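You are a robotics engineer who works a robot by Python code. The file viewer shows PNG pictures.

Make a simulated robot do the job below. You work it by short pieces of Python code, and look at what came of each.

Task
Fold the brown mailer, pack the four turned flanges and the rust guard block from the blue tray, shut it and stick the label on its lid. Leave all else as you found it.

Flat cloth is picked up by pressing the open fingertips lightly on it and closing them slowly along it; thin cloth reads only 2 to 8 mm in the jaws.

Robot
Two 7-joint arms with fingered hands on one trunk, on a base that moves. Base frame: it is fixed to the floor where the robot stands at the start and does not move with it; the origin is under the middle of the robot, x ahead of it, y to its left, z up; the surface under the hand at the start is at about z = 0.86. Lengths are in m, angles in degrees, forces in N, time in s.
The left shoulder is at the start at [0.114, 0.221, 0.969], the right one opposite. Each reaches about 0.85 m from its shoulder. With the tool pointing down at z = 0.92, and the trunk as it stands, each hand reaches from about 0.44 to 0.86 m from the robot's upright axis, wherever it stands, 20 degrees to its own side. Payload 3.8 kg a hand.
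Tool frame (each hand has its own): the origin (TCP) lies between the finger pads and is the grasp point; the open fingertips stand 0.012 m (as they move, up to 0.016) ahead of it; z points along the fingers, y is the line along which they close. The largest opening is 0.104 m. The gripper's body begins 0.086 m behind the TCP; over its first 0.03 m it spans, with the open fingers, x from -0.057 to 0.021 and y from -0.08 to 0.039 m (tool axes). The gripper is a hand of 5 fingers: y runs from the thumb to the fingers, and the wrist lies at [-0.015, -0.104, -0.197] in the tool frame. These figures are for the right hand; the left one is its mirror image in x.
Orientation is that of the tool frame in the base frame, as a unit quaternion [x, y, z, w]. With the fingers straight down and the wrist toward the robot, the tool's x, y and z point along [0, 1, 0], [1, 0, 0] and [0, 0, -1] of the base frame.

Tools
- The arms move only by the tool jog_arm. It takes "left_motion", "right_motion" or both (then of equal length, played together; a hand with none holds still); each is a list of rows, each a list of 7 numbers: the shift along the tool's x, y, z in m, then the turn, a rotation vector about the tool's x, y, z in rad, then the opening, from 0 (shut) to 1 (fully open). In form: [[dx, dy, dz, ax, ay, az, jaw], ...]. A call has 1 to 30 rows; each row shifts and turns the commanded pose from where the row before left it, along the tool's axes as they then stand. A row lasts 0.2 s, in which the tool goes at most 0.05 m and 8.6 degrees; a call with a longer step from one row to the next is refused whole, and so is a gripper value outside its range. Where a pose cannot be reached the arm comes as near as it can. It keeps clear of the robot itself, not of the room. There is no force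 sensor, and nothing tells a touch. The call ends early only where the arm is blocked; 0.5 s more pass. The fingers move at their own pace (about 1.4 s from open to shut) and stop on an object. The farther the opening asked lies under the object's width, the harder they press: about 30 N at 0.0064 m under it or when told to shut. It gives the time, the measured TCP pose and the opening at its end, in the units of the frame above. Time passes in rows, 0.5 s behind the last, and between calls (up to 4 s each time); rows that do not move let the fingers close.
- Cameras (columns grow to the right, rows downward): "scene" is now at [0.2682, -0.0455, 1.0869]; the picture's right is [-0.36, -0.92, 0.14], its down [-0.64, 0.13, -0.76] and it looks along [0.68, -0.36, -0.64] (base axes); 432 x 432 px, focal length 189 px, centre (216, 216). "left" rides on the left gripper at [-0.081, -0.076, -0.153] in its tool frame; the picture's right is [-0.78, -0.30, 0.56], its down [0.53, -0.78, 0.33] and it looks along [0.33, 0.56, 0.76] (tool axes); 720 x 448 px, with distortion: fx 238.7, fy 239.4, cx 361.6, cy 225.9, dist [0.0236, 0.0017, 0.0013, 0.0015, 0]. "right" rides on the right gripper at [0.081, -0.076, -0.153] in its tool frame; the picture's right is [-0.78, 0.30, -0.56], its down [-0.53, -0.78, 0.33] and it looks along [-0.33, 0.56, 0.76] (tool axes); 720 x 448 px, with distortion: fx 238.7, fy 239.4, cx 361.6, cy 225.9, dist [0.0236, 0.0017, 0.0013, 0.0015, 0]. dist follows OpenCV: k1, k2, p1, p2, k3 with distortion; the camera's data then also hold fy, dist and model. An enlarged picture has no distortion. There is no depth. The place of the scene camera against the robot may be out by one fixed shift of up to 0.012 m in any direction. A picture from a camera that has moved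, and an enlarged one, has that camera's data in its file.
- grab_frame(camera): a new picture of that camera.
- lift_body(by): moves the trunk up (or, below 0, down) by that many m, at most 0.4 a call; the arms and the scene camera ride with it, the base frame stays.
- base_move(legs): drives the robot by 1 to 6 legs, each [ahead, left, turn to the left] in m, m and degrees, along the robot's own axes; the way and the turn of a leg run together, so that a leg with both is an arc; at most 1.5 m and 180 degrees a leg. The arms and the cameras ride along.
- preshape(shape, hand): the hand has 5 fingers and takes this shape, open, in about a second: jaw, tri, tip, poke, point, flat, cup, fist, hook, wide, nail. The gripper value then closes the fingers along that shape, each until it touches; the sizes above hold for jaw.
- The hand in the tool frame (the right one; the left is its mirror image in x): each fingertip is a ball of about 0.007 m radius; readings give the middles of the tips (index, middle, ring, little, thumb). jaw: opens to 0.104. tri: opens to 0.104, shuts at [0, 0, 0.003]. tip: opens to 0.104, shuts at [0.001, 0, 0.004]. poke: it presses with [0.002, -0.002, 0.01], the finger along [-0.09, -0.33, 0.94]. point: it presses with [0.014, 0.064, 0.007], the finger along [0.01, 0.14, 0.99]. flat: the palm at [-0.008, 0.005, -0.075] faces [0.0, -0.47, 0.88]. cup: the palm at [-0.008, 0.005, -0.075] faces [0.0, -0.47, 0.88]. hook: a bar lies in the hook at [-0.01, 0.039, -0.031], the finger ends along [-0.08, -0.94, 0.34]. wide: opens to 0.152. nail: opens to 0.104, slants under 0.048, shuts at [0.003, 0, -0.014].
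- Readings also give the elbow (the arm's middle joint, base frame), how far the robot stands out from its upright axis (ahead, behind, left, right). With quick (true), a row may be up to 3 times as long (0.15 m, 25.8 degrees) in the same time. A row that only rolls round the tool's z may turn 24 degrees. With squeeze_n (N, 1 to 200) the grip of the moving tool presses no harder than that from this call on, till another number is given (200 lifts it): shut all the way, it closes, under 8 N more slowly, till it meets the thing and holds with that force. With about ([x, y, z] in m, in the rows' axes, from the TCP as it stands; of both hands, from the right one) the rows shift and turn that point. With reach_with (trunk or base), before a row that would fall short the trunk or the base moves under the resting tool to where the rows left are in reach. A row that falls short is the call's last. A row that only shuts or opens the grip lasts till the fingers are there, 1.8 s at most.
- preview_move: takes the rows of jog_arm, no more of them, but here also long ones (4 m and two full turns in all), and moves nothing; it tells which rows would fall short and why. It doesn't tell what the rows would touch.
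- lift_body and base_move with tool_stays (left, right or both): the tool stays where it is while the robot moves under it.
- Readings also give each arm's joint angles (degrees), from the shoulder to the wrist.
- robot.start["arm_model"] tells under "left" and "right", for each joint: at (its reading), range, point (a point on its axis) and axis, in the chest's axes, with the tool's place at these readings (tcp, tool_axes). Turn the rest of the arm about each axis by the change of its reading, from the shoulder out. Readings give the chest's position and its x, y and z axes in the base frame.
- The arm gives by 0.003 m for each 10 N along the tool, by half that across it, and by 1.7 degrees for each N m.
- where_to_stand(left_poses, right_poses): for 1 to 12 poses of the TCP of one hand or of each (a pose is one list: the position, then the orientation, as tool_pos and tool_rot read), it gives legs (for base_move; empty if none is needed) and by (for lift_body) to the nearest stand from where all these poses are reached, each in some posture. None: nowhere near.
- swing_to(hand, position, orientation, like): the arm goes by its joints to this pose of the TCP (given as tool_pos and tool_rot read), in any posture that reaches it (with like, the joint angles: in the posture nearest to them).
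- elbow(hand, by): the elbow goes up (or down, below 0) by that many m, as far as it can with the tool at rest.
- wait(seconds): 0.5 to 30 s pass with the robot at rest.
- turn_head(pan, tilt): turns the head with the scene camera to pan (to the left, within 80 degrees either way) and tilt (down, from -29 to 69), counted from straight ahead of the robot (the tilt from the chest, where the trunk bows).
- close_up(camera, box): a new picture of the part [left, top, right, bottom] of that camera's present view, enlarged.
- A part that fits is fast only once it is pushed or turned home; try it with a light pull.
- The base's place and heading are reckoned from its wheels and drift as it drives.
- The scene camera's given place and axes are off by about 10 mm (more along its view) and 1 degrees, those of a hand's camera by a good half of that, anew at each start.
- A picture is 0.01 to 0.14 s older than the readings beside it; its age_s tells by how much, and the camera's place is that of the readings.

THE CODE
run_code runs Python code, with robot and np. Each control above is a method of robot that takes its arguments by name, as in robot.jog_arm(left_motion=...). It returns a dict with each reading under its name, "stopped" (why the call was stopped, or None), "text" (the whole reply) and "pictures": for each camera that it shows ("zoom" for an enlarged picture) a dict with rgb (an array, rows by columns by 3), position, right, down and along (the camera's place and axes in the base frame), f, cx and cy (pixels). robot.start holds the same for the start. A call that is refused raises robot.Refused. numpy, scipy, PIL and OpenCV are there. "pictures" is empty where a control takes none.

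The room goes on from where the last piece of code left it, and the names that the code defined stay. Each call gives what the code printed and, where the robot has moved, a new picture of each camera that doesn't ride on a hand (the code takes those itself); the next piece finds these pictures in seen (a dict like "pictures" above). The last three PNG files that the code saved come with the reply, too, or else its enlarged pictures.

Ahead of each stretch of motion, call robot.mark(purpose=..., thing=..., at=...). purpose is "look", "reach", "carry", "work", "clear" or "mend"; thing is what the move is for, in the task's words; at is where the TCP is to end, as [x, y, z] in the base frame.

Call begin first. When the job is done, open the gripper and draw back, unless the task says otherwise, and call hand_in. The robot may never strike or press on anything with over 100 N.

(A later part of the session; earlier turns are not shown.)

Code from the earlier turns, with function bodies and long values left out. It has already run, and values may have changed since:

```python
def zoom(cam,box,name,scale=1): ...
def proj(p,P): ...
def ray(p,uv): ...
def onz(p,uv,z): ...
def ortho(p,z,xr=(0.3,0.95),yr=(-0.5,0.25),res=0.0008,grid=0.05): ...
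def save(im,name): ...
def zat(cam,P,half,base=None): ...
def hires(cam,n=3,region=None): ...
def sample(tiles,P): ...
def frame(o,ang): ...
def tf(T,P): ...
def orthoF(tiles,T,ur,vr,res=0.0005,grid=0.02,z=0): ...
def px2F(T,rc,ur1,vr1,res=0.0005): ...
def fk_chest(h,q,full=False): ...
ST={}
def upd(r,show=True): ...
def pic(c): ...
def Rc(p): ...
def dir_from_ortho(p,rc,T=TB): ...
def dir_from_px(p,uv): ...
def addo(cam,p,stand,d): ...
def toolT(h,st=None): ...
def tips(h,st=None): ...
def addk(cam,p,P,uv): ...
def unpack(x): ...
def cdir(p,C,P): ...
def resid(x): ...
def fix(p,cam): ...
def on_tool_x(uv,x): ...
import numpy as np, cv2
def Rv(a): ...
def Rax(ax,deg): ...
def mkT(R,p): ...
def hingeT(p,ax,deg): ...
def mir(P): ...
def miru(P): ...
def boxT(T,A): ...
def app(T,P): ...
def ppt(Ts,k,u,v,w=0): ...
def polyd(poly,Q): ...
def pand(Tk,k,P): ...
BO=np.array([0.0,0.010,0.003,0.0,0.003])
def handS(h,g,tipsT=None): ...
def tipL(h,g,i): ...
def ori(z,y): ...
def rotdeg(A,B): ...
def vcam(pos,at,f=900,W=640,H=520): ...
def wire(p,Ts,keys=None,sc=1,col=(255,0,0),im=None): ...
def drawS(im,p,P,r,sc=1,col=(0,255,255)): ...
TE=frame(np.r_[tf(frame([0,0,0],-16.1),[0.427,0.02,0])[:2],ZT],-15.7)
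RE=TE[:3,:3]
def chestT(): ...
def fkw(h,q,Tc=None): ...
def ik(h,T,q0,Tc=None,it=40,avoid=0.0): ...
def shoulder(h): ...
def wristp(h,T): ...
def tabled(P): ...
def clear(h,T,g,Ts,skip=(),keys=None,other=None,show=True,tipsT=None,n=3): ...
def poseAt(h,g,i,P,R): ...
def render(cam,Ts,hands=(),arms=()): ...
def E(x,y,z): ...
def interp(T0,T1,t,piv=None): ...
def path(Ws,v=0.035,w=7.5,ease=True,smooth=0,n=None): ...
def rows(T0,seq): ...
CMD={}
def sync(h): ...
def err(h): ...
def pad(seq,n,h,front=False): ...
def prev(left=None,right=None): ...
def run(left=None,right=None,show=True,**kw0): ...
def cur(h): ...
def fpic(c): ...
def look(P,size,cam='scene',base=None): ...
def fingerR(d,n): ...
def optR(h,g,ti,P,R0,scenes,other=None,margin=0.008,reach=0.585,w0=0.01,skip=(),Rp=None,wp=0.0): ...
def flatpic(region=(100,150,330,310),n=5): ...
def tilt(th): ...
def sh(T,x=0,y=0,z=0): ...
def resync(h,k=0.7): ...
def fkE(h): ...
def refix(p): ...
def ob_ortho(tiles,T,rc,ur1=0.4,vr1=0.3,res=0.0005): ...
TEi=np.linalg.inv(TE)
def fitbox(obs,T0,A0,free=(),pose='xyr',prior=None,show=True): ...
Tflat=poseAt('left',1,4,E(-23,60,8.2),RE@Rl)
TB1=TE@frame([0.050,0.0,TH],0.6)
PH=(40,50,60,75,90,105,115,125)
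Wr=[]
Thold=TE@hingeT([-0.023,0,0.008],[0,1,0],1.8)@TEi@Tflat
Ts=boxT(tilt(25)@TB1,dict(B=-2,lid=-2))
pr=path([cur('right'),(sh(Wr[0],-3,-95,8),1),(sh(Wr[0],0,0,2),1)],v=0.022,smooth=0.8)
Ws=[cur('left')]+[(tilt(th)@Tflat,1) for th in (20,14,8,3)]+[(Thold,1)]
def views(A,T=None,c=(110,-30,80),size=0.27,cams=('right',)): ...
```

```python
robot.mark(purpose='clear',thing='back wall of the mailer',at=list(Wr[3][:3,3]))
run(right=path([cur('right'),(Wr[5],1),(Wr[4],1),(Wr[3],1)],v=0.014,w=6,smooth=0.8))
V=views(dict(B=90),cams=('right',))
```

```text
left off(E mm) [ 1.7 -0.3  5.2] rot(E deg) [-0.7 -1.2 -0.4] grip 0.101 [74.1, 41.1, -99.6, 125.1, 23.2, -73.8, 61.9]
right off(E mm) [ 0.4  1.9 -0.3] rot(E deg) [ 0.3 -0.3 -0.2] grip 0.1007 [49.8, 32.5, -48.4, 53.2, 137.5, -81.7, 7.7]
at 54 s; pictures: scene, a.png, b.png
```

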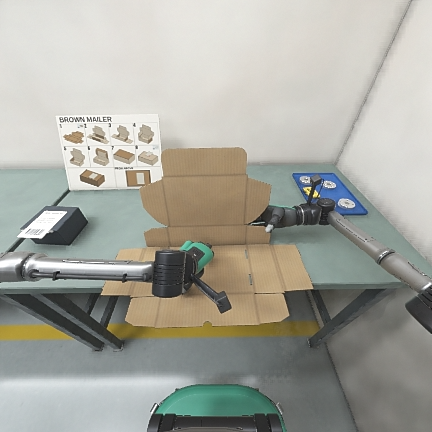

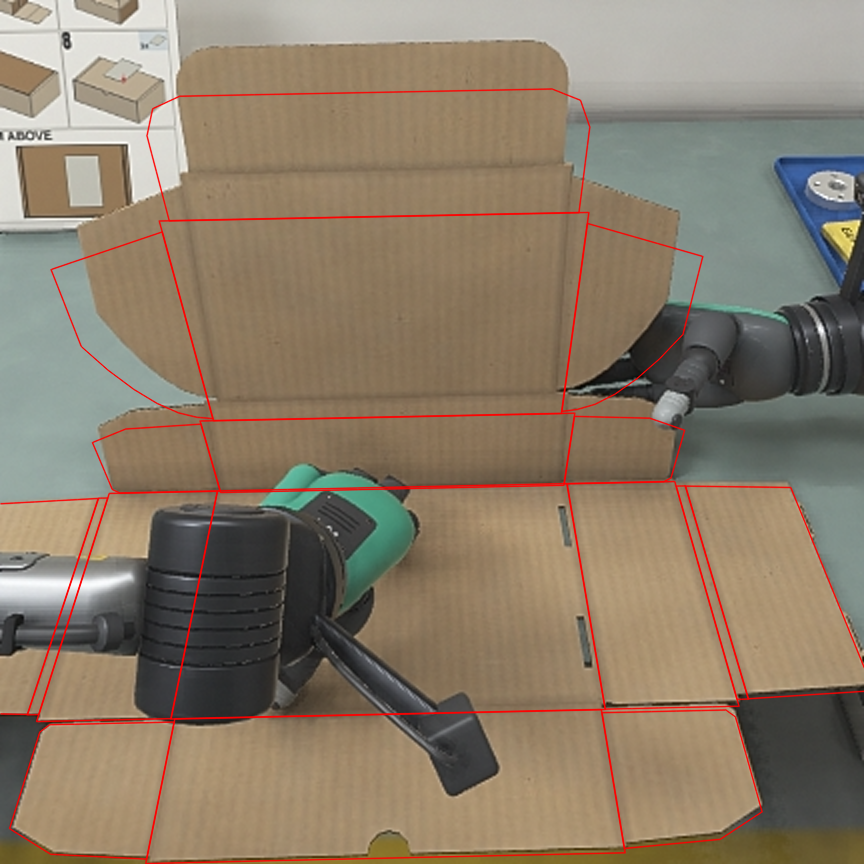

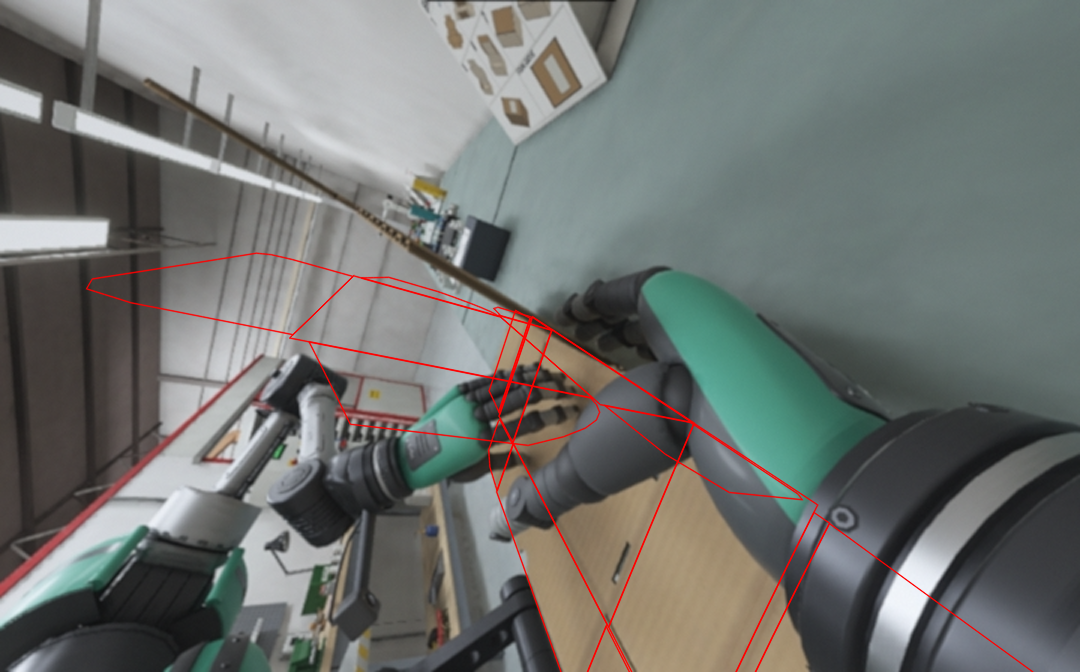

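```python
def px(V,k,u,v,sc=2): return V[k],((u+0.5)/sc-0.5,(v+0.5)/sc-0.5)
def fitB(V,pts,A,free,**kw): return fitbox([(*px(V,'scene',a,b),*c) for (a,b),c in pts],TB1,A,free,**kw)
T,A=fitB(V,[((181,173),('lid',308.5,112)),((573,165),('lid',308.5,-112)),((565,526),('base',41.8,-116.7)),((584.5,641),('base',-41.8,-116.7)),((148,861),('F',-154,120.8)),((625,850),('F',-154,-120.8)),((790,484),('iR',73,-278)),((564,389),('lid',157,-112))],dict(B=75,lid=0),('B','lid'))
run(right=path([cur('right'),(Wr[2],1),(Wr[1],1)],v=0.014,w=6,smooth=0.8))
V=views(dict(B=52),cams=('right',))
```

```text
box E [52.  -1.1  1.6] rpy [0.  0.  0.7] {'B': 76.4, 'lid': -0.5} res mm [2.  0.8 0.8 0.6 0.9 1.4 0.3 3.9]
left off(E mm) [ 1.5 -0.3  5.2] rot(E deg) [-0.7 -1.2 -0.4] grip 0.1011 [74.1, 41.1, -99.6, 125.0, 23.2, -73.8, 61.9]
right off(E mm) [0.1 1.8 2.2] rot(E deg) [ 0.1 -0.5 -0. ] grip 0.1007 [52.6, 30.0, -50.5, 47.7, 135.9, -77.4, 20.9]
at 55 s; pictures: scene, a.png, b.png
```

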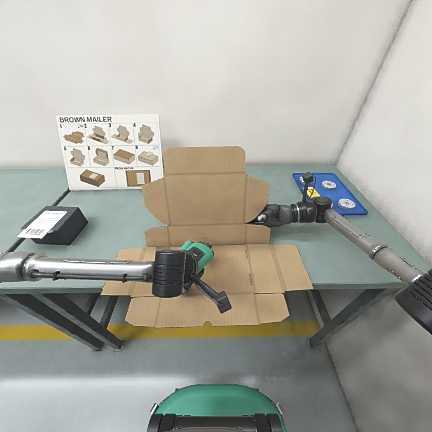

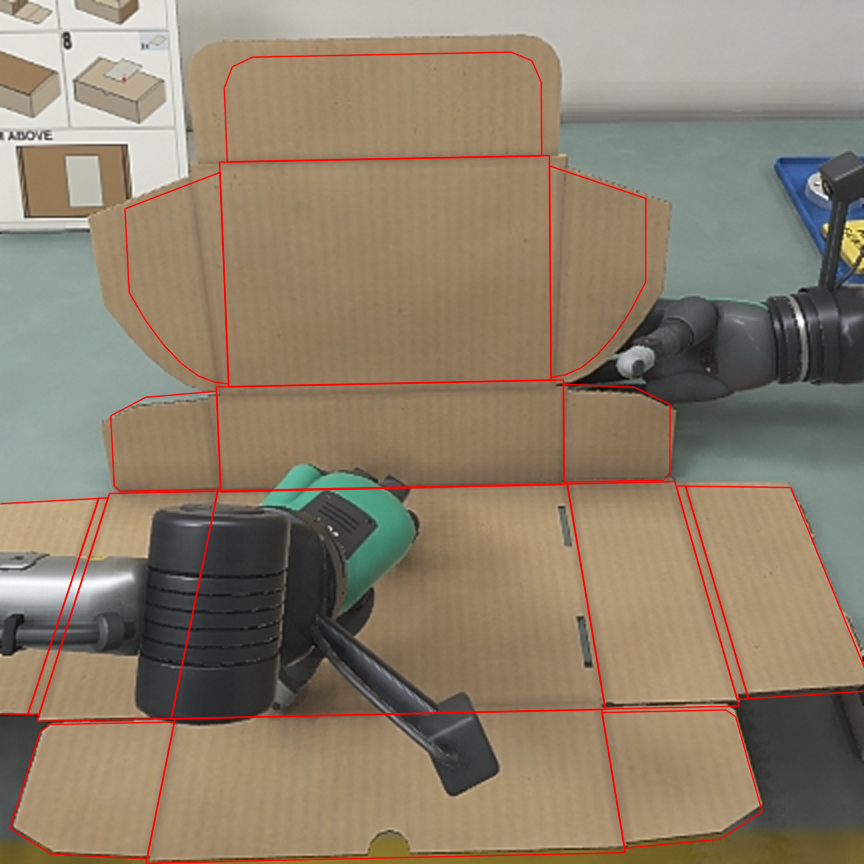

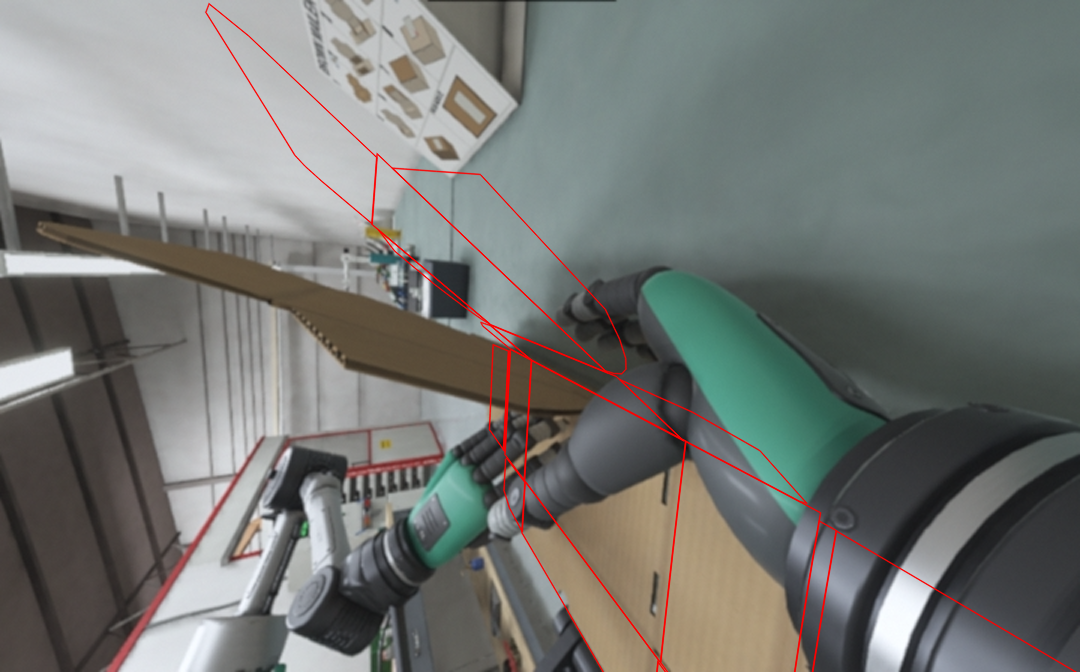

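```python
T,A=fitB(V,[((190,164),('lid',308.5,112)),((566.5,155),('lid',308.5,-112)),((565,526),('base',41.8,-116.7)),((584.5,641),('base',-41.8,-116.7)),((148,861),('F',-154,120.8)),((625,850),('F',-154,-120.8)),((790,484),('iR',73,-278)),((89,217),('DL',278.5,178)),((671,202),('DR',278.5,-178)),((103,422),('BL',136,195)),((676,409),('BR',136,-195))],dict(B=70,lid=0),('B','lid'))
TB1=T
Ts=boxT(T,A)
z=look(ppt(Ts,'DR',290,-150),0.03,'right'); save(wire(z,Ts,sc=1.5),'a.png'); print(np.linalg.norm(ppt(Ts,'DR',290,-150)-z['position'])/z['f']/1.5*1000,'mm/px')
z=look(ppt(Ts,'oR',-80,-190),0.04,'scene'); save(wire(z,Ts,sc=2),'b.png'); print(np.linalg.norm(ppt(Ts,'oR',-80,-190)-z['position'])/z['f']/2*1000,'mm/px')
z=look(ppt(Ts,'base',60,-120),0.04,'scene'); save(cv2.resize(z['rgb'],None,fx=2,fy=2),'c.png')
```

```text
box E [51.8 -0.4  1.6] rpy [0.  0.  0.8] {'B': 69.4, 'lid': 1.6} res mm [1.3 1.4 0.3 0.5 0.5 1.4 0.8 0.8 1.2 0.4 0.4]
0.08842597439575664 mm/px
0.1358942653410771 mm/px
at 55 s; pictures: a.png, b.png, c.png
```

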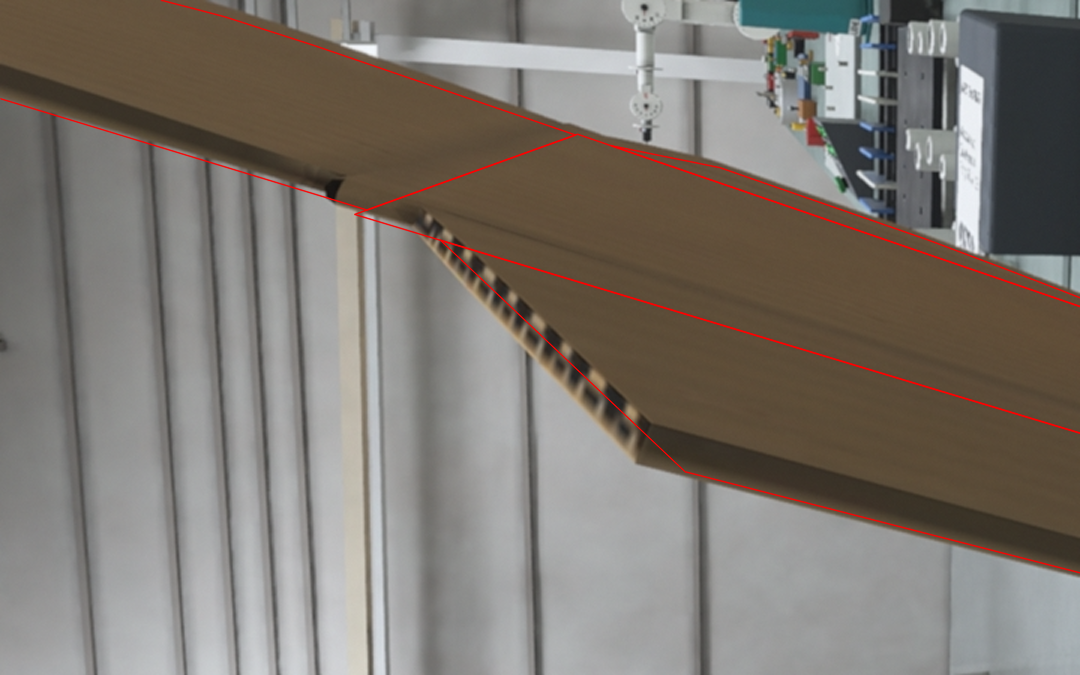

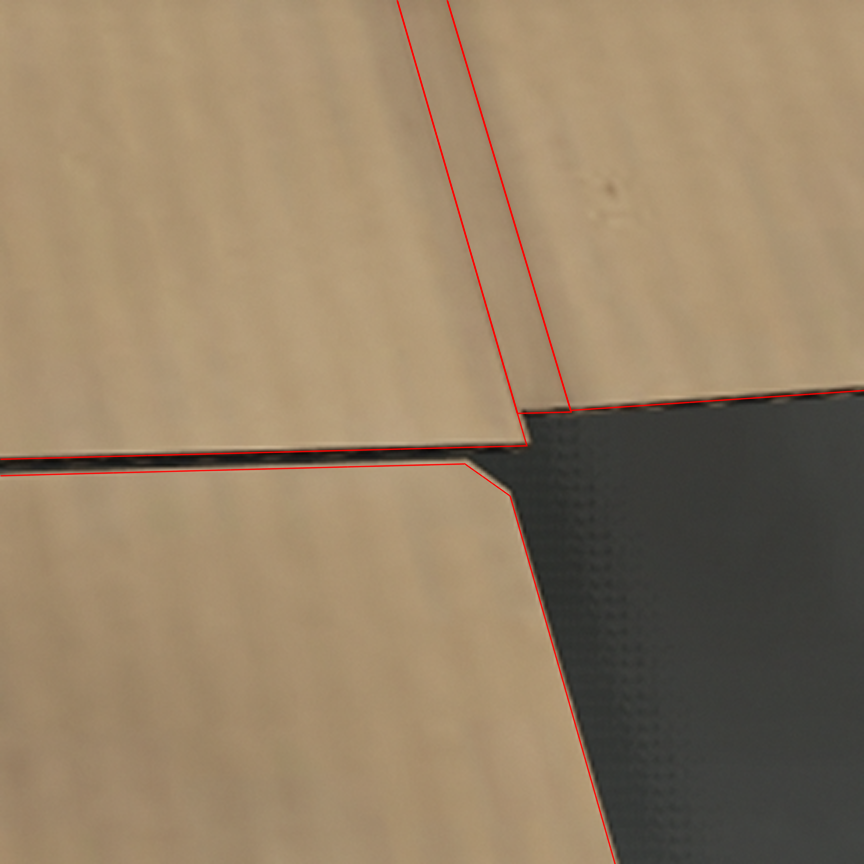

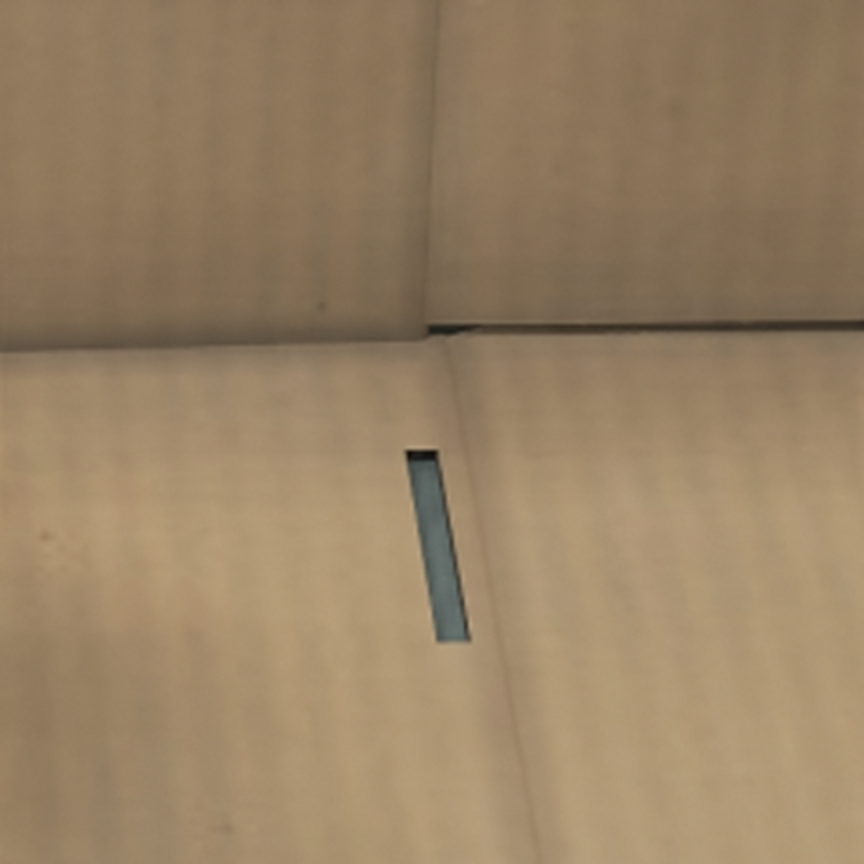

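```python
def flatR(d,n):
    d=np.array(d,float); d/=np.linalg.norm(d); n=np.array(n,float); n=n-d*(n@d); n/=np.linalg.norm(n)
    return ori(0.67*d+0.74*n,0.74*d-0.67*n)
def dirv(yaw,pitch): 
    a,b=np.radians([yaw,pitch]); return RE@np.array([np.cos(a)*np.cos(b),np.sin(a)*np.cos(b),np.sin(b)])
A=dict(B=70); Ts=boxT(TB1,A)
Rf=flatR(dirv(-55,-22),[0,0,-1])
Tf=poseAt('left',1,[0.011,0.106,-0.019],ppt(Ts,'base',0,30,7),Rf)
print(np.round(app(TEi,Tf[:3,3]),3),np.round(app(TEi,wristp('left',Tf)),3),rotdeg(Rf,CMD['left'][:3,:3]),np.round(app(TEi,CMD['left'][:3,3]),3))
Tm=sh(interp(CMD['left'],Tf,0.6),-5,15,50)
pl=path([cur('left'),(sh(CMD['left'],0,3,22),1),(Tm,1)],v=0.025,smooth=0.7)
for T,g in pl: print(clear('left',T,g,Ts))
r=prev(pl+[(Tf,1)])
robot.mark(purpose='reach',thing='base of the mailer',at=list(Tf[:3,3]))
run(pl); resync('left')
r=upd(robot.preshape(shape='flat',hand='left')); print(ST['left_fingertips'],ST['left_grip_width'])
FLAT=np.array(ST['left_fingertips'])
z=look(app(CMD['left'],[0,0.02,-0.07]),0.14); S,N=handS('left',0.9,FLAT); save(drawS(cv2.resize(z['rgb'],None,fx=2,fy=2),z,app(toolT('left'),S[:,:3]),S[:,3],2),'a.png')
```

```text
[-0.011  0.099 -0.046] [-0.094  0.244  0.103] 37.24919679772578 [0.028 0.03  0.01 ]
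base/idxT 8; table/idxT 10; F/thT 12;
base/thT 18; F/thT 18; table/idxT 20;
F/thT 13; base/thT 13; FL/thT 23;
F/thT 7; FL/thT 7; base/thT 9;
FL/thT 4; F/thT 7; oL/thT 8;
every row is in reach
left fingertips at the last pose, as now bent (base frame): [[0.443, -0.048, 0.825], [0.461, -0.05, 0.829], [0.477, -0.044, 0.833], [0.488, -0.03, 0.85], [0.414, 0.052, 0.791]]
left off(E mm) [-0.9  1.2 -1.3] rot(E deg) [-0.2 -0.2 -0.1] grip 0.1031 [72.9, 70.9, -102.6, 135.3, 20.5, -35.2, 48.9]
right off(E mm) [2.7 1.  1. ] rot(E deg) [ 0.1 -0.4 -0.1] grip 0.1007 [52.5, 30.0, -50.5, 47.8, 135.9, -77.4, 20.9]
left [0.4384, -0.0145, 0.8847] [0.962, 0.252, 0.067, 0.085] 0.0958 [72.9, 70.7, -102.6, 135.3, 20.6, -35.4, 49.0]
right [0.5401, -0.2565, 0.9581] [-0.523, -0.377, -0.287, 0.708] 0.1007 [52.5, 30.0, -50.5, 47.7, 135.9, -77.4, 20.9]
[[-0.011, 0.0927, -0.0216], [0.0115, 0.1035, -0.0149], [0.0324, 0.0911, -0.0165], [0.0529, 0.0717, -0.0306], [-0.0482, 0.0518, -0.0446]] 0.0958
at 58 s; pictures: scene, a.png
```

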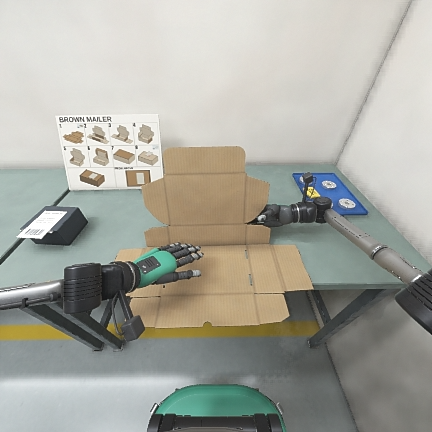

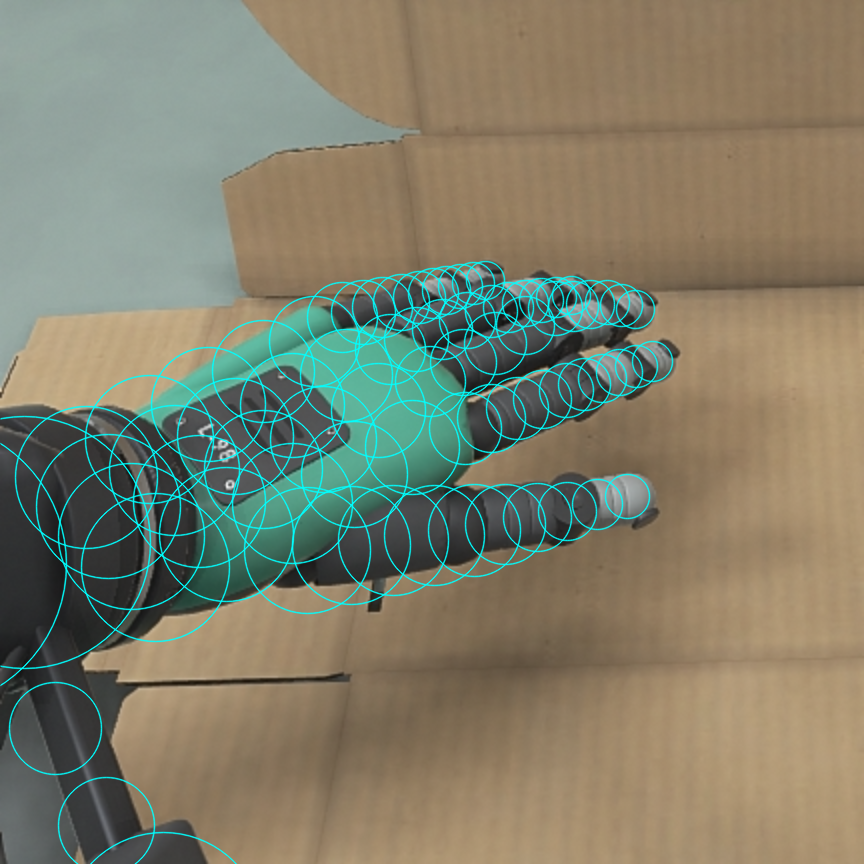

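```python
SHAPE={'left':'flat','right':'jaw'}
FLATR=FLAT*[-1,1,1]
_handS0=handS; _tipL0=tipL
def handS(h,g,tipsT=None):
    if SHAPE[h]=='flat' and tipsT is None:
        global BO
        keep=BO.copy(); BO[:]=[0,0.002,0,0,-0.004]
        S,N=_handS0(h,1.0,FLAT if h=='left' else FLATR); BO[:]=keep; return S,N
    return _handS0(h,g,tipsT)
def tipL(h,g,i):
    if SHAPE[h]=='flat': return (FLAT if h=='left' else FLATR)[i].copy()
    return _tipL0(h,g,i)
Ts=boxT(TB1,dict(B=145))
for yaw,pit,u,v in ((-55,-22,0,30),(-50,-20,5,20),(-45,-18,5,10),(-55,-18,-5,10),(-45,-22,0,0),(-40,-18,10,10),(-60,-18,-10,20)):
    Rf=flatR(dirv(yaw,pit),[0,0,-1]); Tf=poseAt('left',1,1,ppt(Ts,'base',u,v,7),Rf)
    print(yaw,pit,u,v,clear('left',Tf,1,Ts,keys=['B','lid','DL','BL','tuck'],skip=('idxT','midT','ringT','mid2','ring2','idx2'),n=3),'|',clear('left',Tf,1,Ts,keys=['base','F','FL','oL'],skip=('idxT','midT','ringT','mid2','ring2','idx2')),np.round(app(np.linalg.inv(TB1)@Tf,FLAT)[:,2]*1000,1),np.round(app(TEi,wristp('left',Tf)),3))
```

```text
-55 -22 0 30 table/litT 5; DL/lit0 12; lid/lit0 15; | base/litT 4; table/litT 5; F/thT 10; [ 9.6  7.   4.2 10.8 17.1] [-0.093  0.243  0.108]
-50 -20 5 20 table/litT 4; DL/lit0 18; lid/lit0 18; | base/litT 3; table/litT 4; F/thT 8; [ 9.1  7.   3.8  9.5 15. ] [-0.108  0.222  0.099]
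-45 -18 5 10 table/litT 3; lid/lit2 25; B/lit2 25; | base/litT 1; table/litT 3; F/th0 3; [ 8.7  7.   3.4  8.3 12.9] [-0.127  0.199  0.09 ]
-55 -18 -5 10 table/litT 3; lid/lit0 21; DL/lit0 21; | base/litT 1; table/litT 3; F/th0 3; [ 8.7  7.   3.4  8.3 12.9] [-0.102  0.228  0.09 ]
-45 -22 0 0 table/litT 5; lid/lit0 22; B/lit2 26; | base/litT 4; table/litT 5; F/thT 10; [ 9.6  7.   4.2 10.8 17.1] [-0.128  0.184  0.108]
-40 -18 10 10 table/litT 3; B/litT 25; lid/lit2 25; | base/litT 1; table/litT 3; F/th0 3; [ 8.7  7.   3.4  8.3 12.9] [-0.138  0.182  0.09 ]
-60 -18 -10 20 table/litT 3; DL/lit0 19; lid/lit0 20; | base/litT 1; table/litT 3; FL/th0 3; [ 8.7  7.   3.4  8.3 12.9] [-0.087  0.25   0.09 ]
at 58 s; pictures: none, as the robot has not moved
```

```python
Rf=flatR(dirv(-55,-24),[0,0,-1]); Rf=Rax(dirv(-55,-24),6)@Rf
Tf=poseAt('left',1,1,ppt(Ts,'base',5,12,8.5),Rf); print(np.round(app(np.linalg.inv(TB1)@Tf,FLAT)*1000,1))
PH=(65,80,95,110,120,130,138); Wr=[]
for phi in PH:
    Ts=boxT(TB1,dict(B=phi)); P=ppt(Ts,'lid',178,-86,-10)
    nrm=Ts['lid'][:3,2]; R0=fingerR(RE@[0,1,-0.12]+0.36*nrm,nrm*0.6+0.4*RE@[-0.95,0,0.3])
    T=optR('right',1,0,P,R0,[Ts],other=(Tf,1),w0=0.03,reach=0.59); Wr.append(T)
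    print(phi,clear('right',T,1,Ts,skip=('idxT',),other=(Tf,1),n=5),'|',clear('left',Tf,1,Ts,keys=['B','lid','DL','BL','tuck'],n=3,skip=('idxT','thT','midT','ringT','mid2','ring2','idx2','litT','lit2')))
pr=path([cur('right')]+[(T,1) for T in Wr],v=0.013,w=6,smooth=0.8)
r=prev([(sh(Tf,z=15),1),(Tf,1)],pr)
```

```text
[[-20.8  10.6   9.4]
 [  5.   12.    8.5]
 [ 16.4  33.5   8.2]
 [ 21.2  63.3  17.5]
 [-77.2  29.8  15. ]]
65 lid/midT 2; B/midT 4; DR/idx1 6; BR/palm 8; table/lit0 27; | table/idx1 13; B/lit1 68; BL/lit1 80;
80 lid/midT 0; B/ringT 2; DR/idx1 8; BR/ring1 11; table/lit0 39; | table/idx1 13; B/lit1 67; BL/lit1 78;
95 lid/midT -1; B/ringT -0; DR/idx1 9; BR/ring1 9; base/litT 46; | table/idx1 13; B/lit1 60; lid/lit1 70;
110 lid/midT -2; B/ringT -1; BR/lit2 8; DR/ring2 9; base/litT 46; | table/idx1 13; B/lit1 48; lid/lit1 53;
120 B/ringT -2; lid/midT -2; BR/litT 7; DR/th0 8; base/litT 44; | table/idx1 13; B/lit1 39; lid/lit1 40;
130 B/ringT -3; lid/midT -3; BR/lit2 7; DR/th0 8; base/litT 40; | table/idx1 13; B/lit1 27; lid/lit1 28;
138 B/ringT -4; lid/midT -3; BR/lit2 6; DR/th0 7; oR/thT 25; | table/idx1 13; lid/lit0 15; DL/lit0 16;
every row is in reach
left fingertips at the last pose, as now bent (base frame): [[0.449, -0.099, 0.87], [0.473, -0.103, 0.869], [0.49, -0.086, 0.869], [0.503, -0.057, 0.878], [0.399, -0.065, 0.876]]
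right fingertips at the last pose, as now bent (base frame): [[0.458, -0.2, 0.933], [0.467, -0.204, 0.919], [0.477, -0.213, 0.908], [0.486, -0.235, 0.904], [0.362, -0.256, 0.894]]
at 58 s; pictures: scene
```

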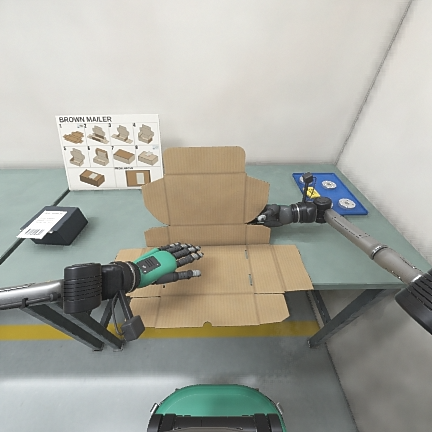

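```python
Tp=sh(Tf,z=-5)
robot.mark(purpose='reach',thing='base of the mailer',at=list(Tp[:3,3]))
run(path([cur('left'),(sh(Tf,z=14),1),(Tp,1)],v=0.014,smooth=0.7)); print(np.round(app(TEi,tips('left'))*1000,1),ST['left_fingertips'])
```

```text
left off(E mm) [-0.8  1.9  1. ] rot(E deg) [-0.1  0.2 -0. ] grip 0.0 [61.6, 68.4, -101.8, 120.9, 9.2, -10.6, 44.1]
right off(E mm) [2.4 1.1 1. ] rot(E deg) [-0.1 -0.4  0. ] grip 0.1007 [52.5, 30.0, -50.5, 47.7, 135.9, -77.4, 20.9]
[[ 31.2  10.1   8.8]
 [ 56.   12.2  10.3]
 [ 68.6  30.4  14.8]
 [ 72.9  64.9  18.2]
 [-17.8  31.8  16.7]] [[-0.0108, 0.0951, -0.0227], [0.0112, 0.1059, -0.0186], [0.032, 0.0986, -0.0238], [0.0543, 0.0735, -0.0333], [-0.0397, 0.0559, -0.0466]]
at 59 s; pictures: scene
```

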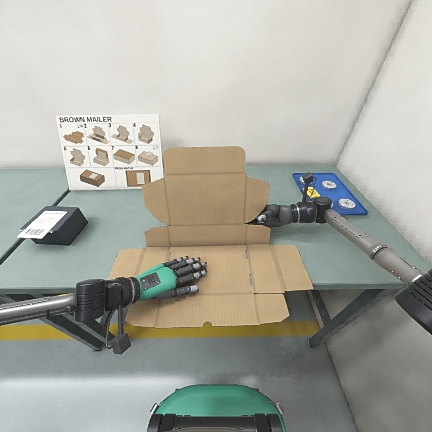

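```python
FLAT=np.array(ST['left_fingertips']); FLATR=FLAT*[-1,1,1]
run([(sh(Tp,z=-2),1),(sh(Tp,z=-4.5),1)]); print(np.round(app(TEi,tips('left'))*1000,1),ST['left_fingertips'])
robot.mark(purpose='work',thing='back wall of the mailer',at=list(Wr[-1][:3,3]))
run(right=pr); print(np.round(app(TEi,tips('left'))*1000,1))
V=views(dict(B=140),c=(30,-30,80),cams=('right','left'))
```

```text
left off(E mm) [-0.4  0.9  1.1] rot(E deg) [-0.5 -0.  -0.1] grip 0.0 [59.0, 68.1, -99.7, 120.2, 7.3, -10.1, 44.9]
right off(E mm) [2.7 1.3 0.6] rot(E deg) [ 0.1 -0.4 -0.1] grip 0.1007 [52.5, 30.0, -50.5, 47.6, 135.8, -77.4, 20.8]
[[ 30.9   6.7   9.4]
 [ 56.3  11.6   9.9]
 [ 68.8  29.8  11.1]
 [ 72.9  63.6  14.3]
 [-17.7  31.3  12.6]] [[-0.0123, 0.0985, -0.0263], [0.0117, 0.107, -0.0217], [0.032, 0.0986, -0.0238], [0.0538, 0.0741, -0.0333], [-0.0397, 0.0559, -0.0466]]
left off(E mm) [ 1.5 -0.9  1.1] rot(E deg) [-0.4 -0.2 -0.1] grip 0.0 [59.2, 68.0, -99.8, 120.3, 7.4, -10.3, 44.8]
right off(E mm) [1.8 1.6 0.4] rot(E deg) [ 0.2 -0.8 -0.1] grip 0.1008 [28.2, 47.6, -39.0, 86.9, 131.1, -64.3, -37.5]
[[ 32.4   5.6   8.4]
 [ 56.3   8.5   8.3]
 [ 70.4  27.8  11.3]
 [ 74.5  61.5  14.6]
 [-16.1  29.3  12.5]]
at 63 s; pictures: scene, a.png, b.png, c.png
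```

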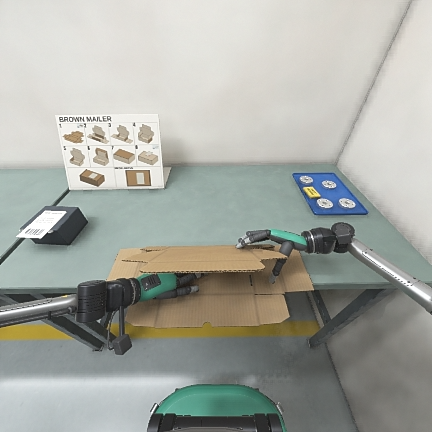

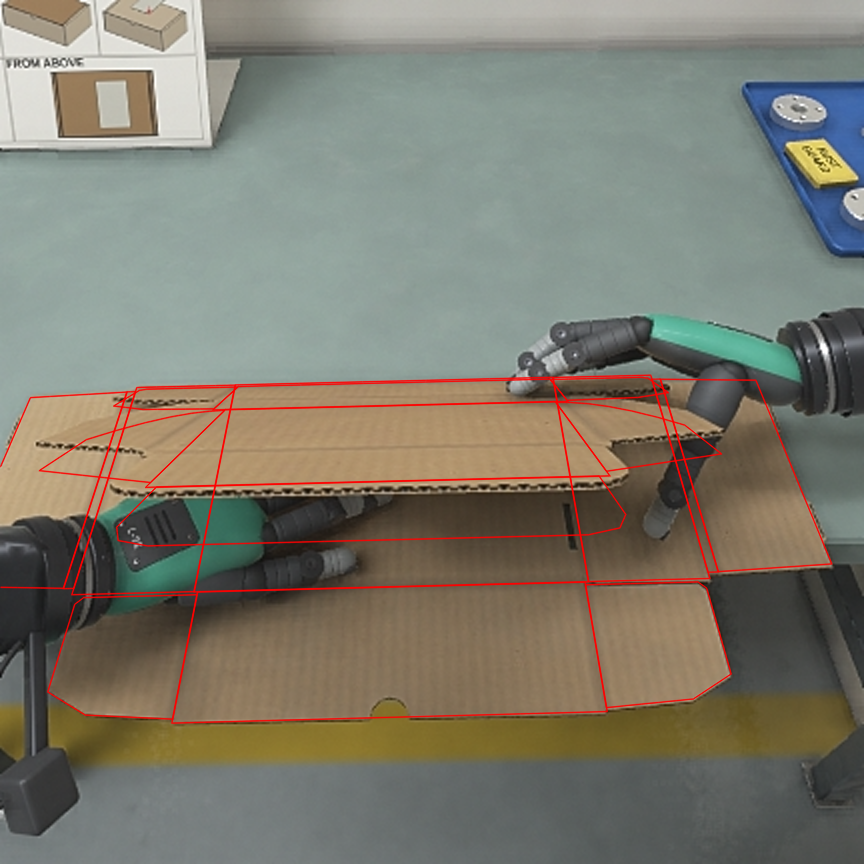

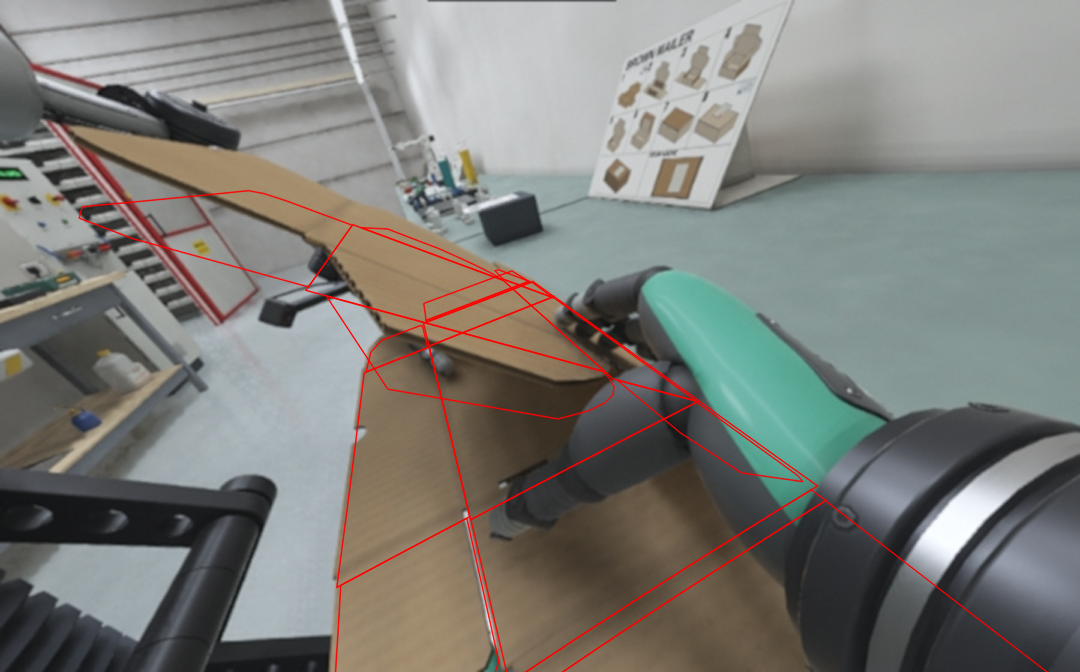

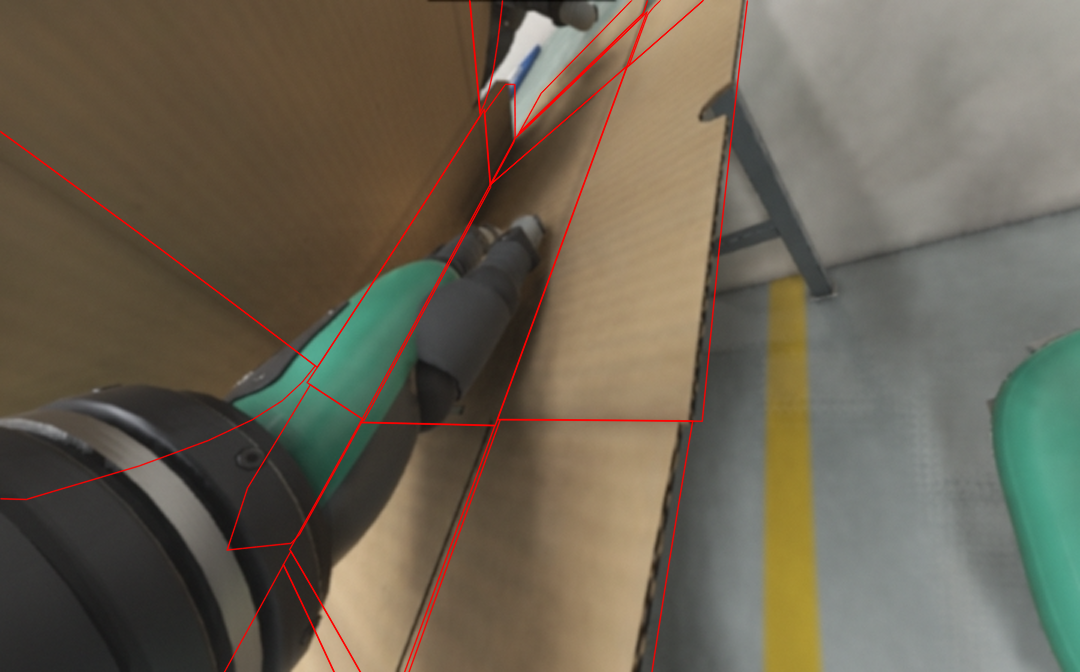

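```python
T,A=fitB(V,[((145,455),('lid',308.5,112)),((612,442),('lid',308.5,-112)),((570,527),('base',-41.8,-116.7)),((173,720),('F',-154,120.8)),((606,713),('F',-154,-120.8)),((758,380),('iR',73,-278)),((37,446),('DL',278.5,178)),((726,433),('DR',278.5,-178)),((113,401),('BL',136,195)),((671,389),('BR',136,-195))],dict(B=135,lid=0),('B','lid'))
```

```text
box E [51.1 -1.5  1.6] rpy [0.  0.  0.6] {'B': 136.9, 'lid': -1.2} res mm [0.5 1.8 1.1 1.5 1.  1.4 1.4 2.1 1.5 1.1]
at 63 s; pictures: none, as the robot has not moved
```

```python
robot.mark(purpose='clear',thing='back wall of the mailer',at=list(Wr[1][:3,3]))
run(right=path([cur('right')]+[(T,1) for T in Wr[1:-1][::-1]]+[(interp(Wr[1],Wr[0],0.3),1)],v=0.018,w=7,smooth=0.8))
V=views(dict(B=90),cams=('right',))
```

```text
left off(E mm) [ 0.9 -1.   2. ] rot(E deg) [-0.6 -0.3 -0.2] grip 0.0958 [59.1, 68.2, -99.5, 120.4, 7.2, -10.0, 44.9]
right off(E mm) [2.8 3.7 0.9] rot(E deg) [ 0.5 -0.2 -0.1] grip 0.1013 [49.6, 31.7, -48.3, 52.1, 137.8, -81.2, 4.5]
at 66 s; pictures: scene, a.png, b.png
```

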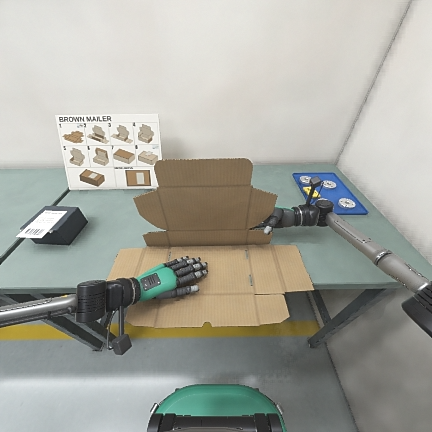

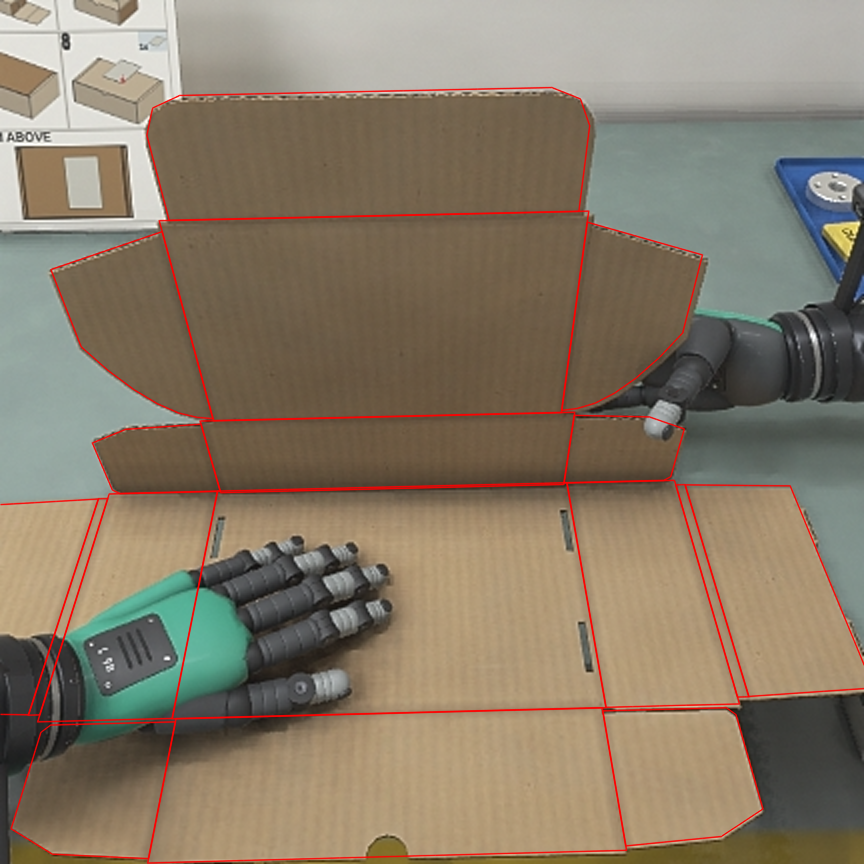

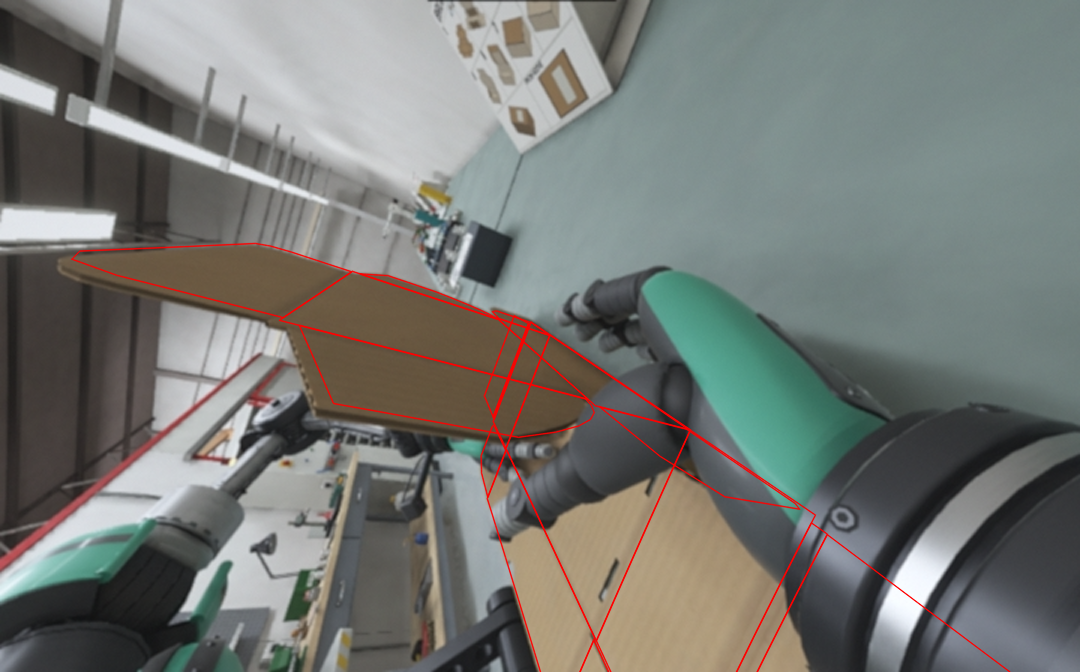

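```python
resync('right',0.7)
T,A=fitB(V,[((160,222),('lid',308.5,112)),((591,213),('lid',308.5,-112)),((567,530),('base',41.8,-116.7)),((586.5,646),('base',-41.8,-116.7)),((219,537),('base',41.8,116.7)),((149,861),('F',-154,120.8)),((626,852),('F',-154,-120.8)),((791,486),('iR',73,-278)),((51,273),('DL',278.5,178)),((705,259),('DR',278.5,-178)),((94,444),('BL',136,195))],dict(B=90,lid=0),('B','lid'))
TB1=T; A0=dict(B=90)
def show3(Ts,hands,name,c=(50,-80,60),arms=()):
    save(np.hstack([render(vcam(E(c[0]+250,c[1]-550,400),E(*c),f=900),Ts,hands,arms),render(vcam(E(c[0]-300,c[1]+30,620),E(*c),f=900),Ts,hands,arms)]),name)
We=[]
for be,d,yaw in ((-8,58,106),(10,58,106),(35,56,104),(60,54,98),(85,53,92),(110,53,85),(134,53,80)):
    Ts=boxT(TB1,dict(B=90,BR=be)); P=ppt(Ts,'BR',80.7+36,-120.8-d,-9.5)
    R0=fingerR(dirv(yaw,-30),dirv(yaw+90,0))
    T=optR('right',1,1,P,R0,[Ts],other=cur('left'),w0=0.03,reach=0.59); We.append(T)
    print(be,clear('right',T,1,Ts,skip=('midT',),other=cur('left'),n=5),round(rotdeg(R0,T[:3,:3])),np.round(np.linalg.norm(wristp('right',T)-shoulder('right')),3),np.round(app(np.linalg.inv(TB1)@T,tipL('right',1,4))*1000))
    if be in(-8,60,134): show3(Ts,[('right',T,1),('left',*cur('left'))],'%d.png'%be)
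Ts=boxT(TB1,A0)
pa=path([cur('right'),(sh(CMD['right'],8,-65,5),1),(sh(We[0],6,-5,8),1),(We[0],1)],v=0.022,smooth=0.7)
for T,g in pa: print(clear('right',T,g,Ts))
```

```text
box E [51.4 -1.4  1.6] rpy [0.  0.  0.6] {'B': 91.6, 'lid': -1.6} res mm [0.6 0.7 0.6 0.8 0.3 0.8 0.7 0.7 0.8 0.5 0.3]
-8 BR/idxT -0; table/litT 13; oR/ringT 24; sR/ringT 28; iR/ringT 31; 1 0.548 [   0. -237.   67.]
10 BR/idxT -2; table/litT 13; oR/ringT 15; sR/ringT 18; iR/litT 18; 2 0.532 [ -18. -238.   69.]
35 BR/idxT -4; sR/litT 10; iR/litT 10; oR/litT 10; table/litT 11; 4 0.507 [ -43. -227.   69.]
60 BR/idxT -5; oR/litT 9; table/litT 10; sR/lit2 12; iR/lit2 14; 5 0.47 [ -66. -202.   67.]
85 BR/idxT -5; oR/litT 8; table/litT 10; sR/lit1 18; iR/lit1 20; 5 0.437 [ -80. -171.   64.]
110 BR/idxT -5; oR/litT 9; table/litT 10; base/ringT 14; sR/lit0 26; 5 0.406 [ -85. -135.   61.]
134 BR/idxT -4; oR/litT 10; base/litT 10; table/litT 11; B/mid1 27; 4 0.39 [ -78. -105.   60.]
DR/th1 12; B/ringT 23; lid/midT 24;
B/ringT 25; BR/ringT 25; DR/midT 27;
BR/ringT 27; DR/midT 29; B/midT 32;
BR/ringT 28; DR/midT 32; B/midT 39;
BR/midT 26; DR/idxT 31; table/litT 34;
BR/midT 22; table/litT 29; DR/idxT 31;
BR/idxT 18; table/litT 25; DR/idxT 35;
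BR/idxT 12; table/litT 19; oR/ringT 32;
BR/idxT 7; table/litT 13; oR/ringT 24;
at 66 s; pictures: -8.png, 60.png, 134.png
```

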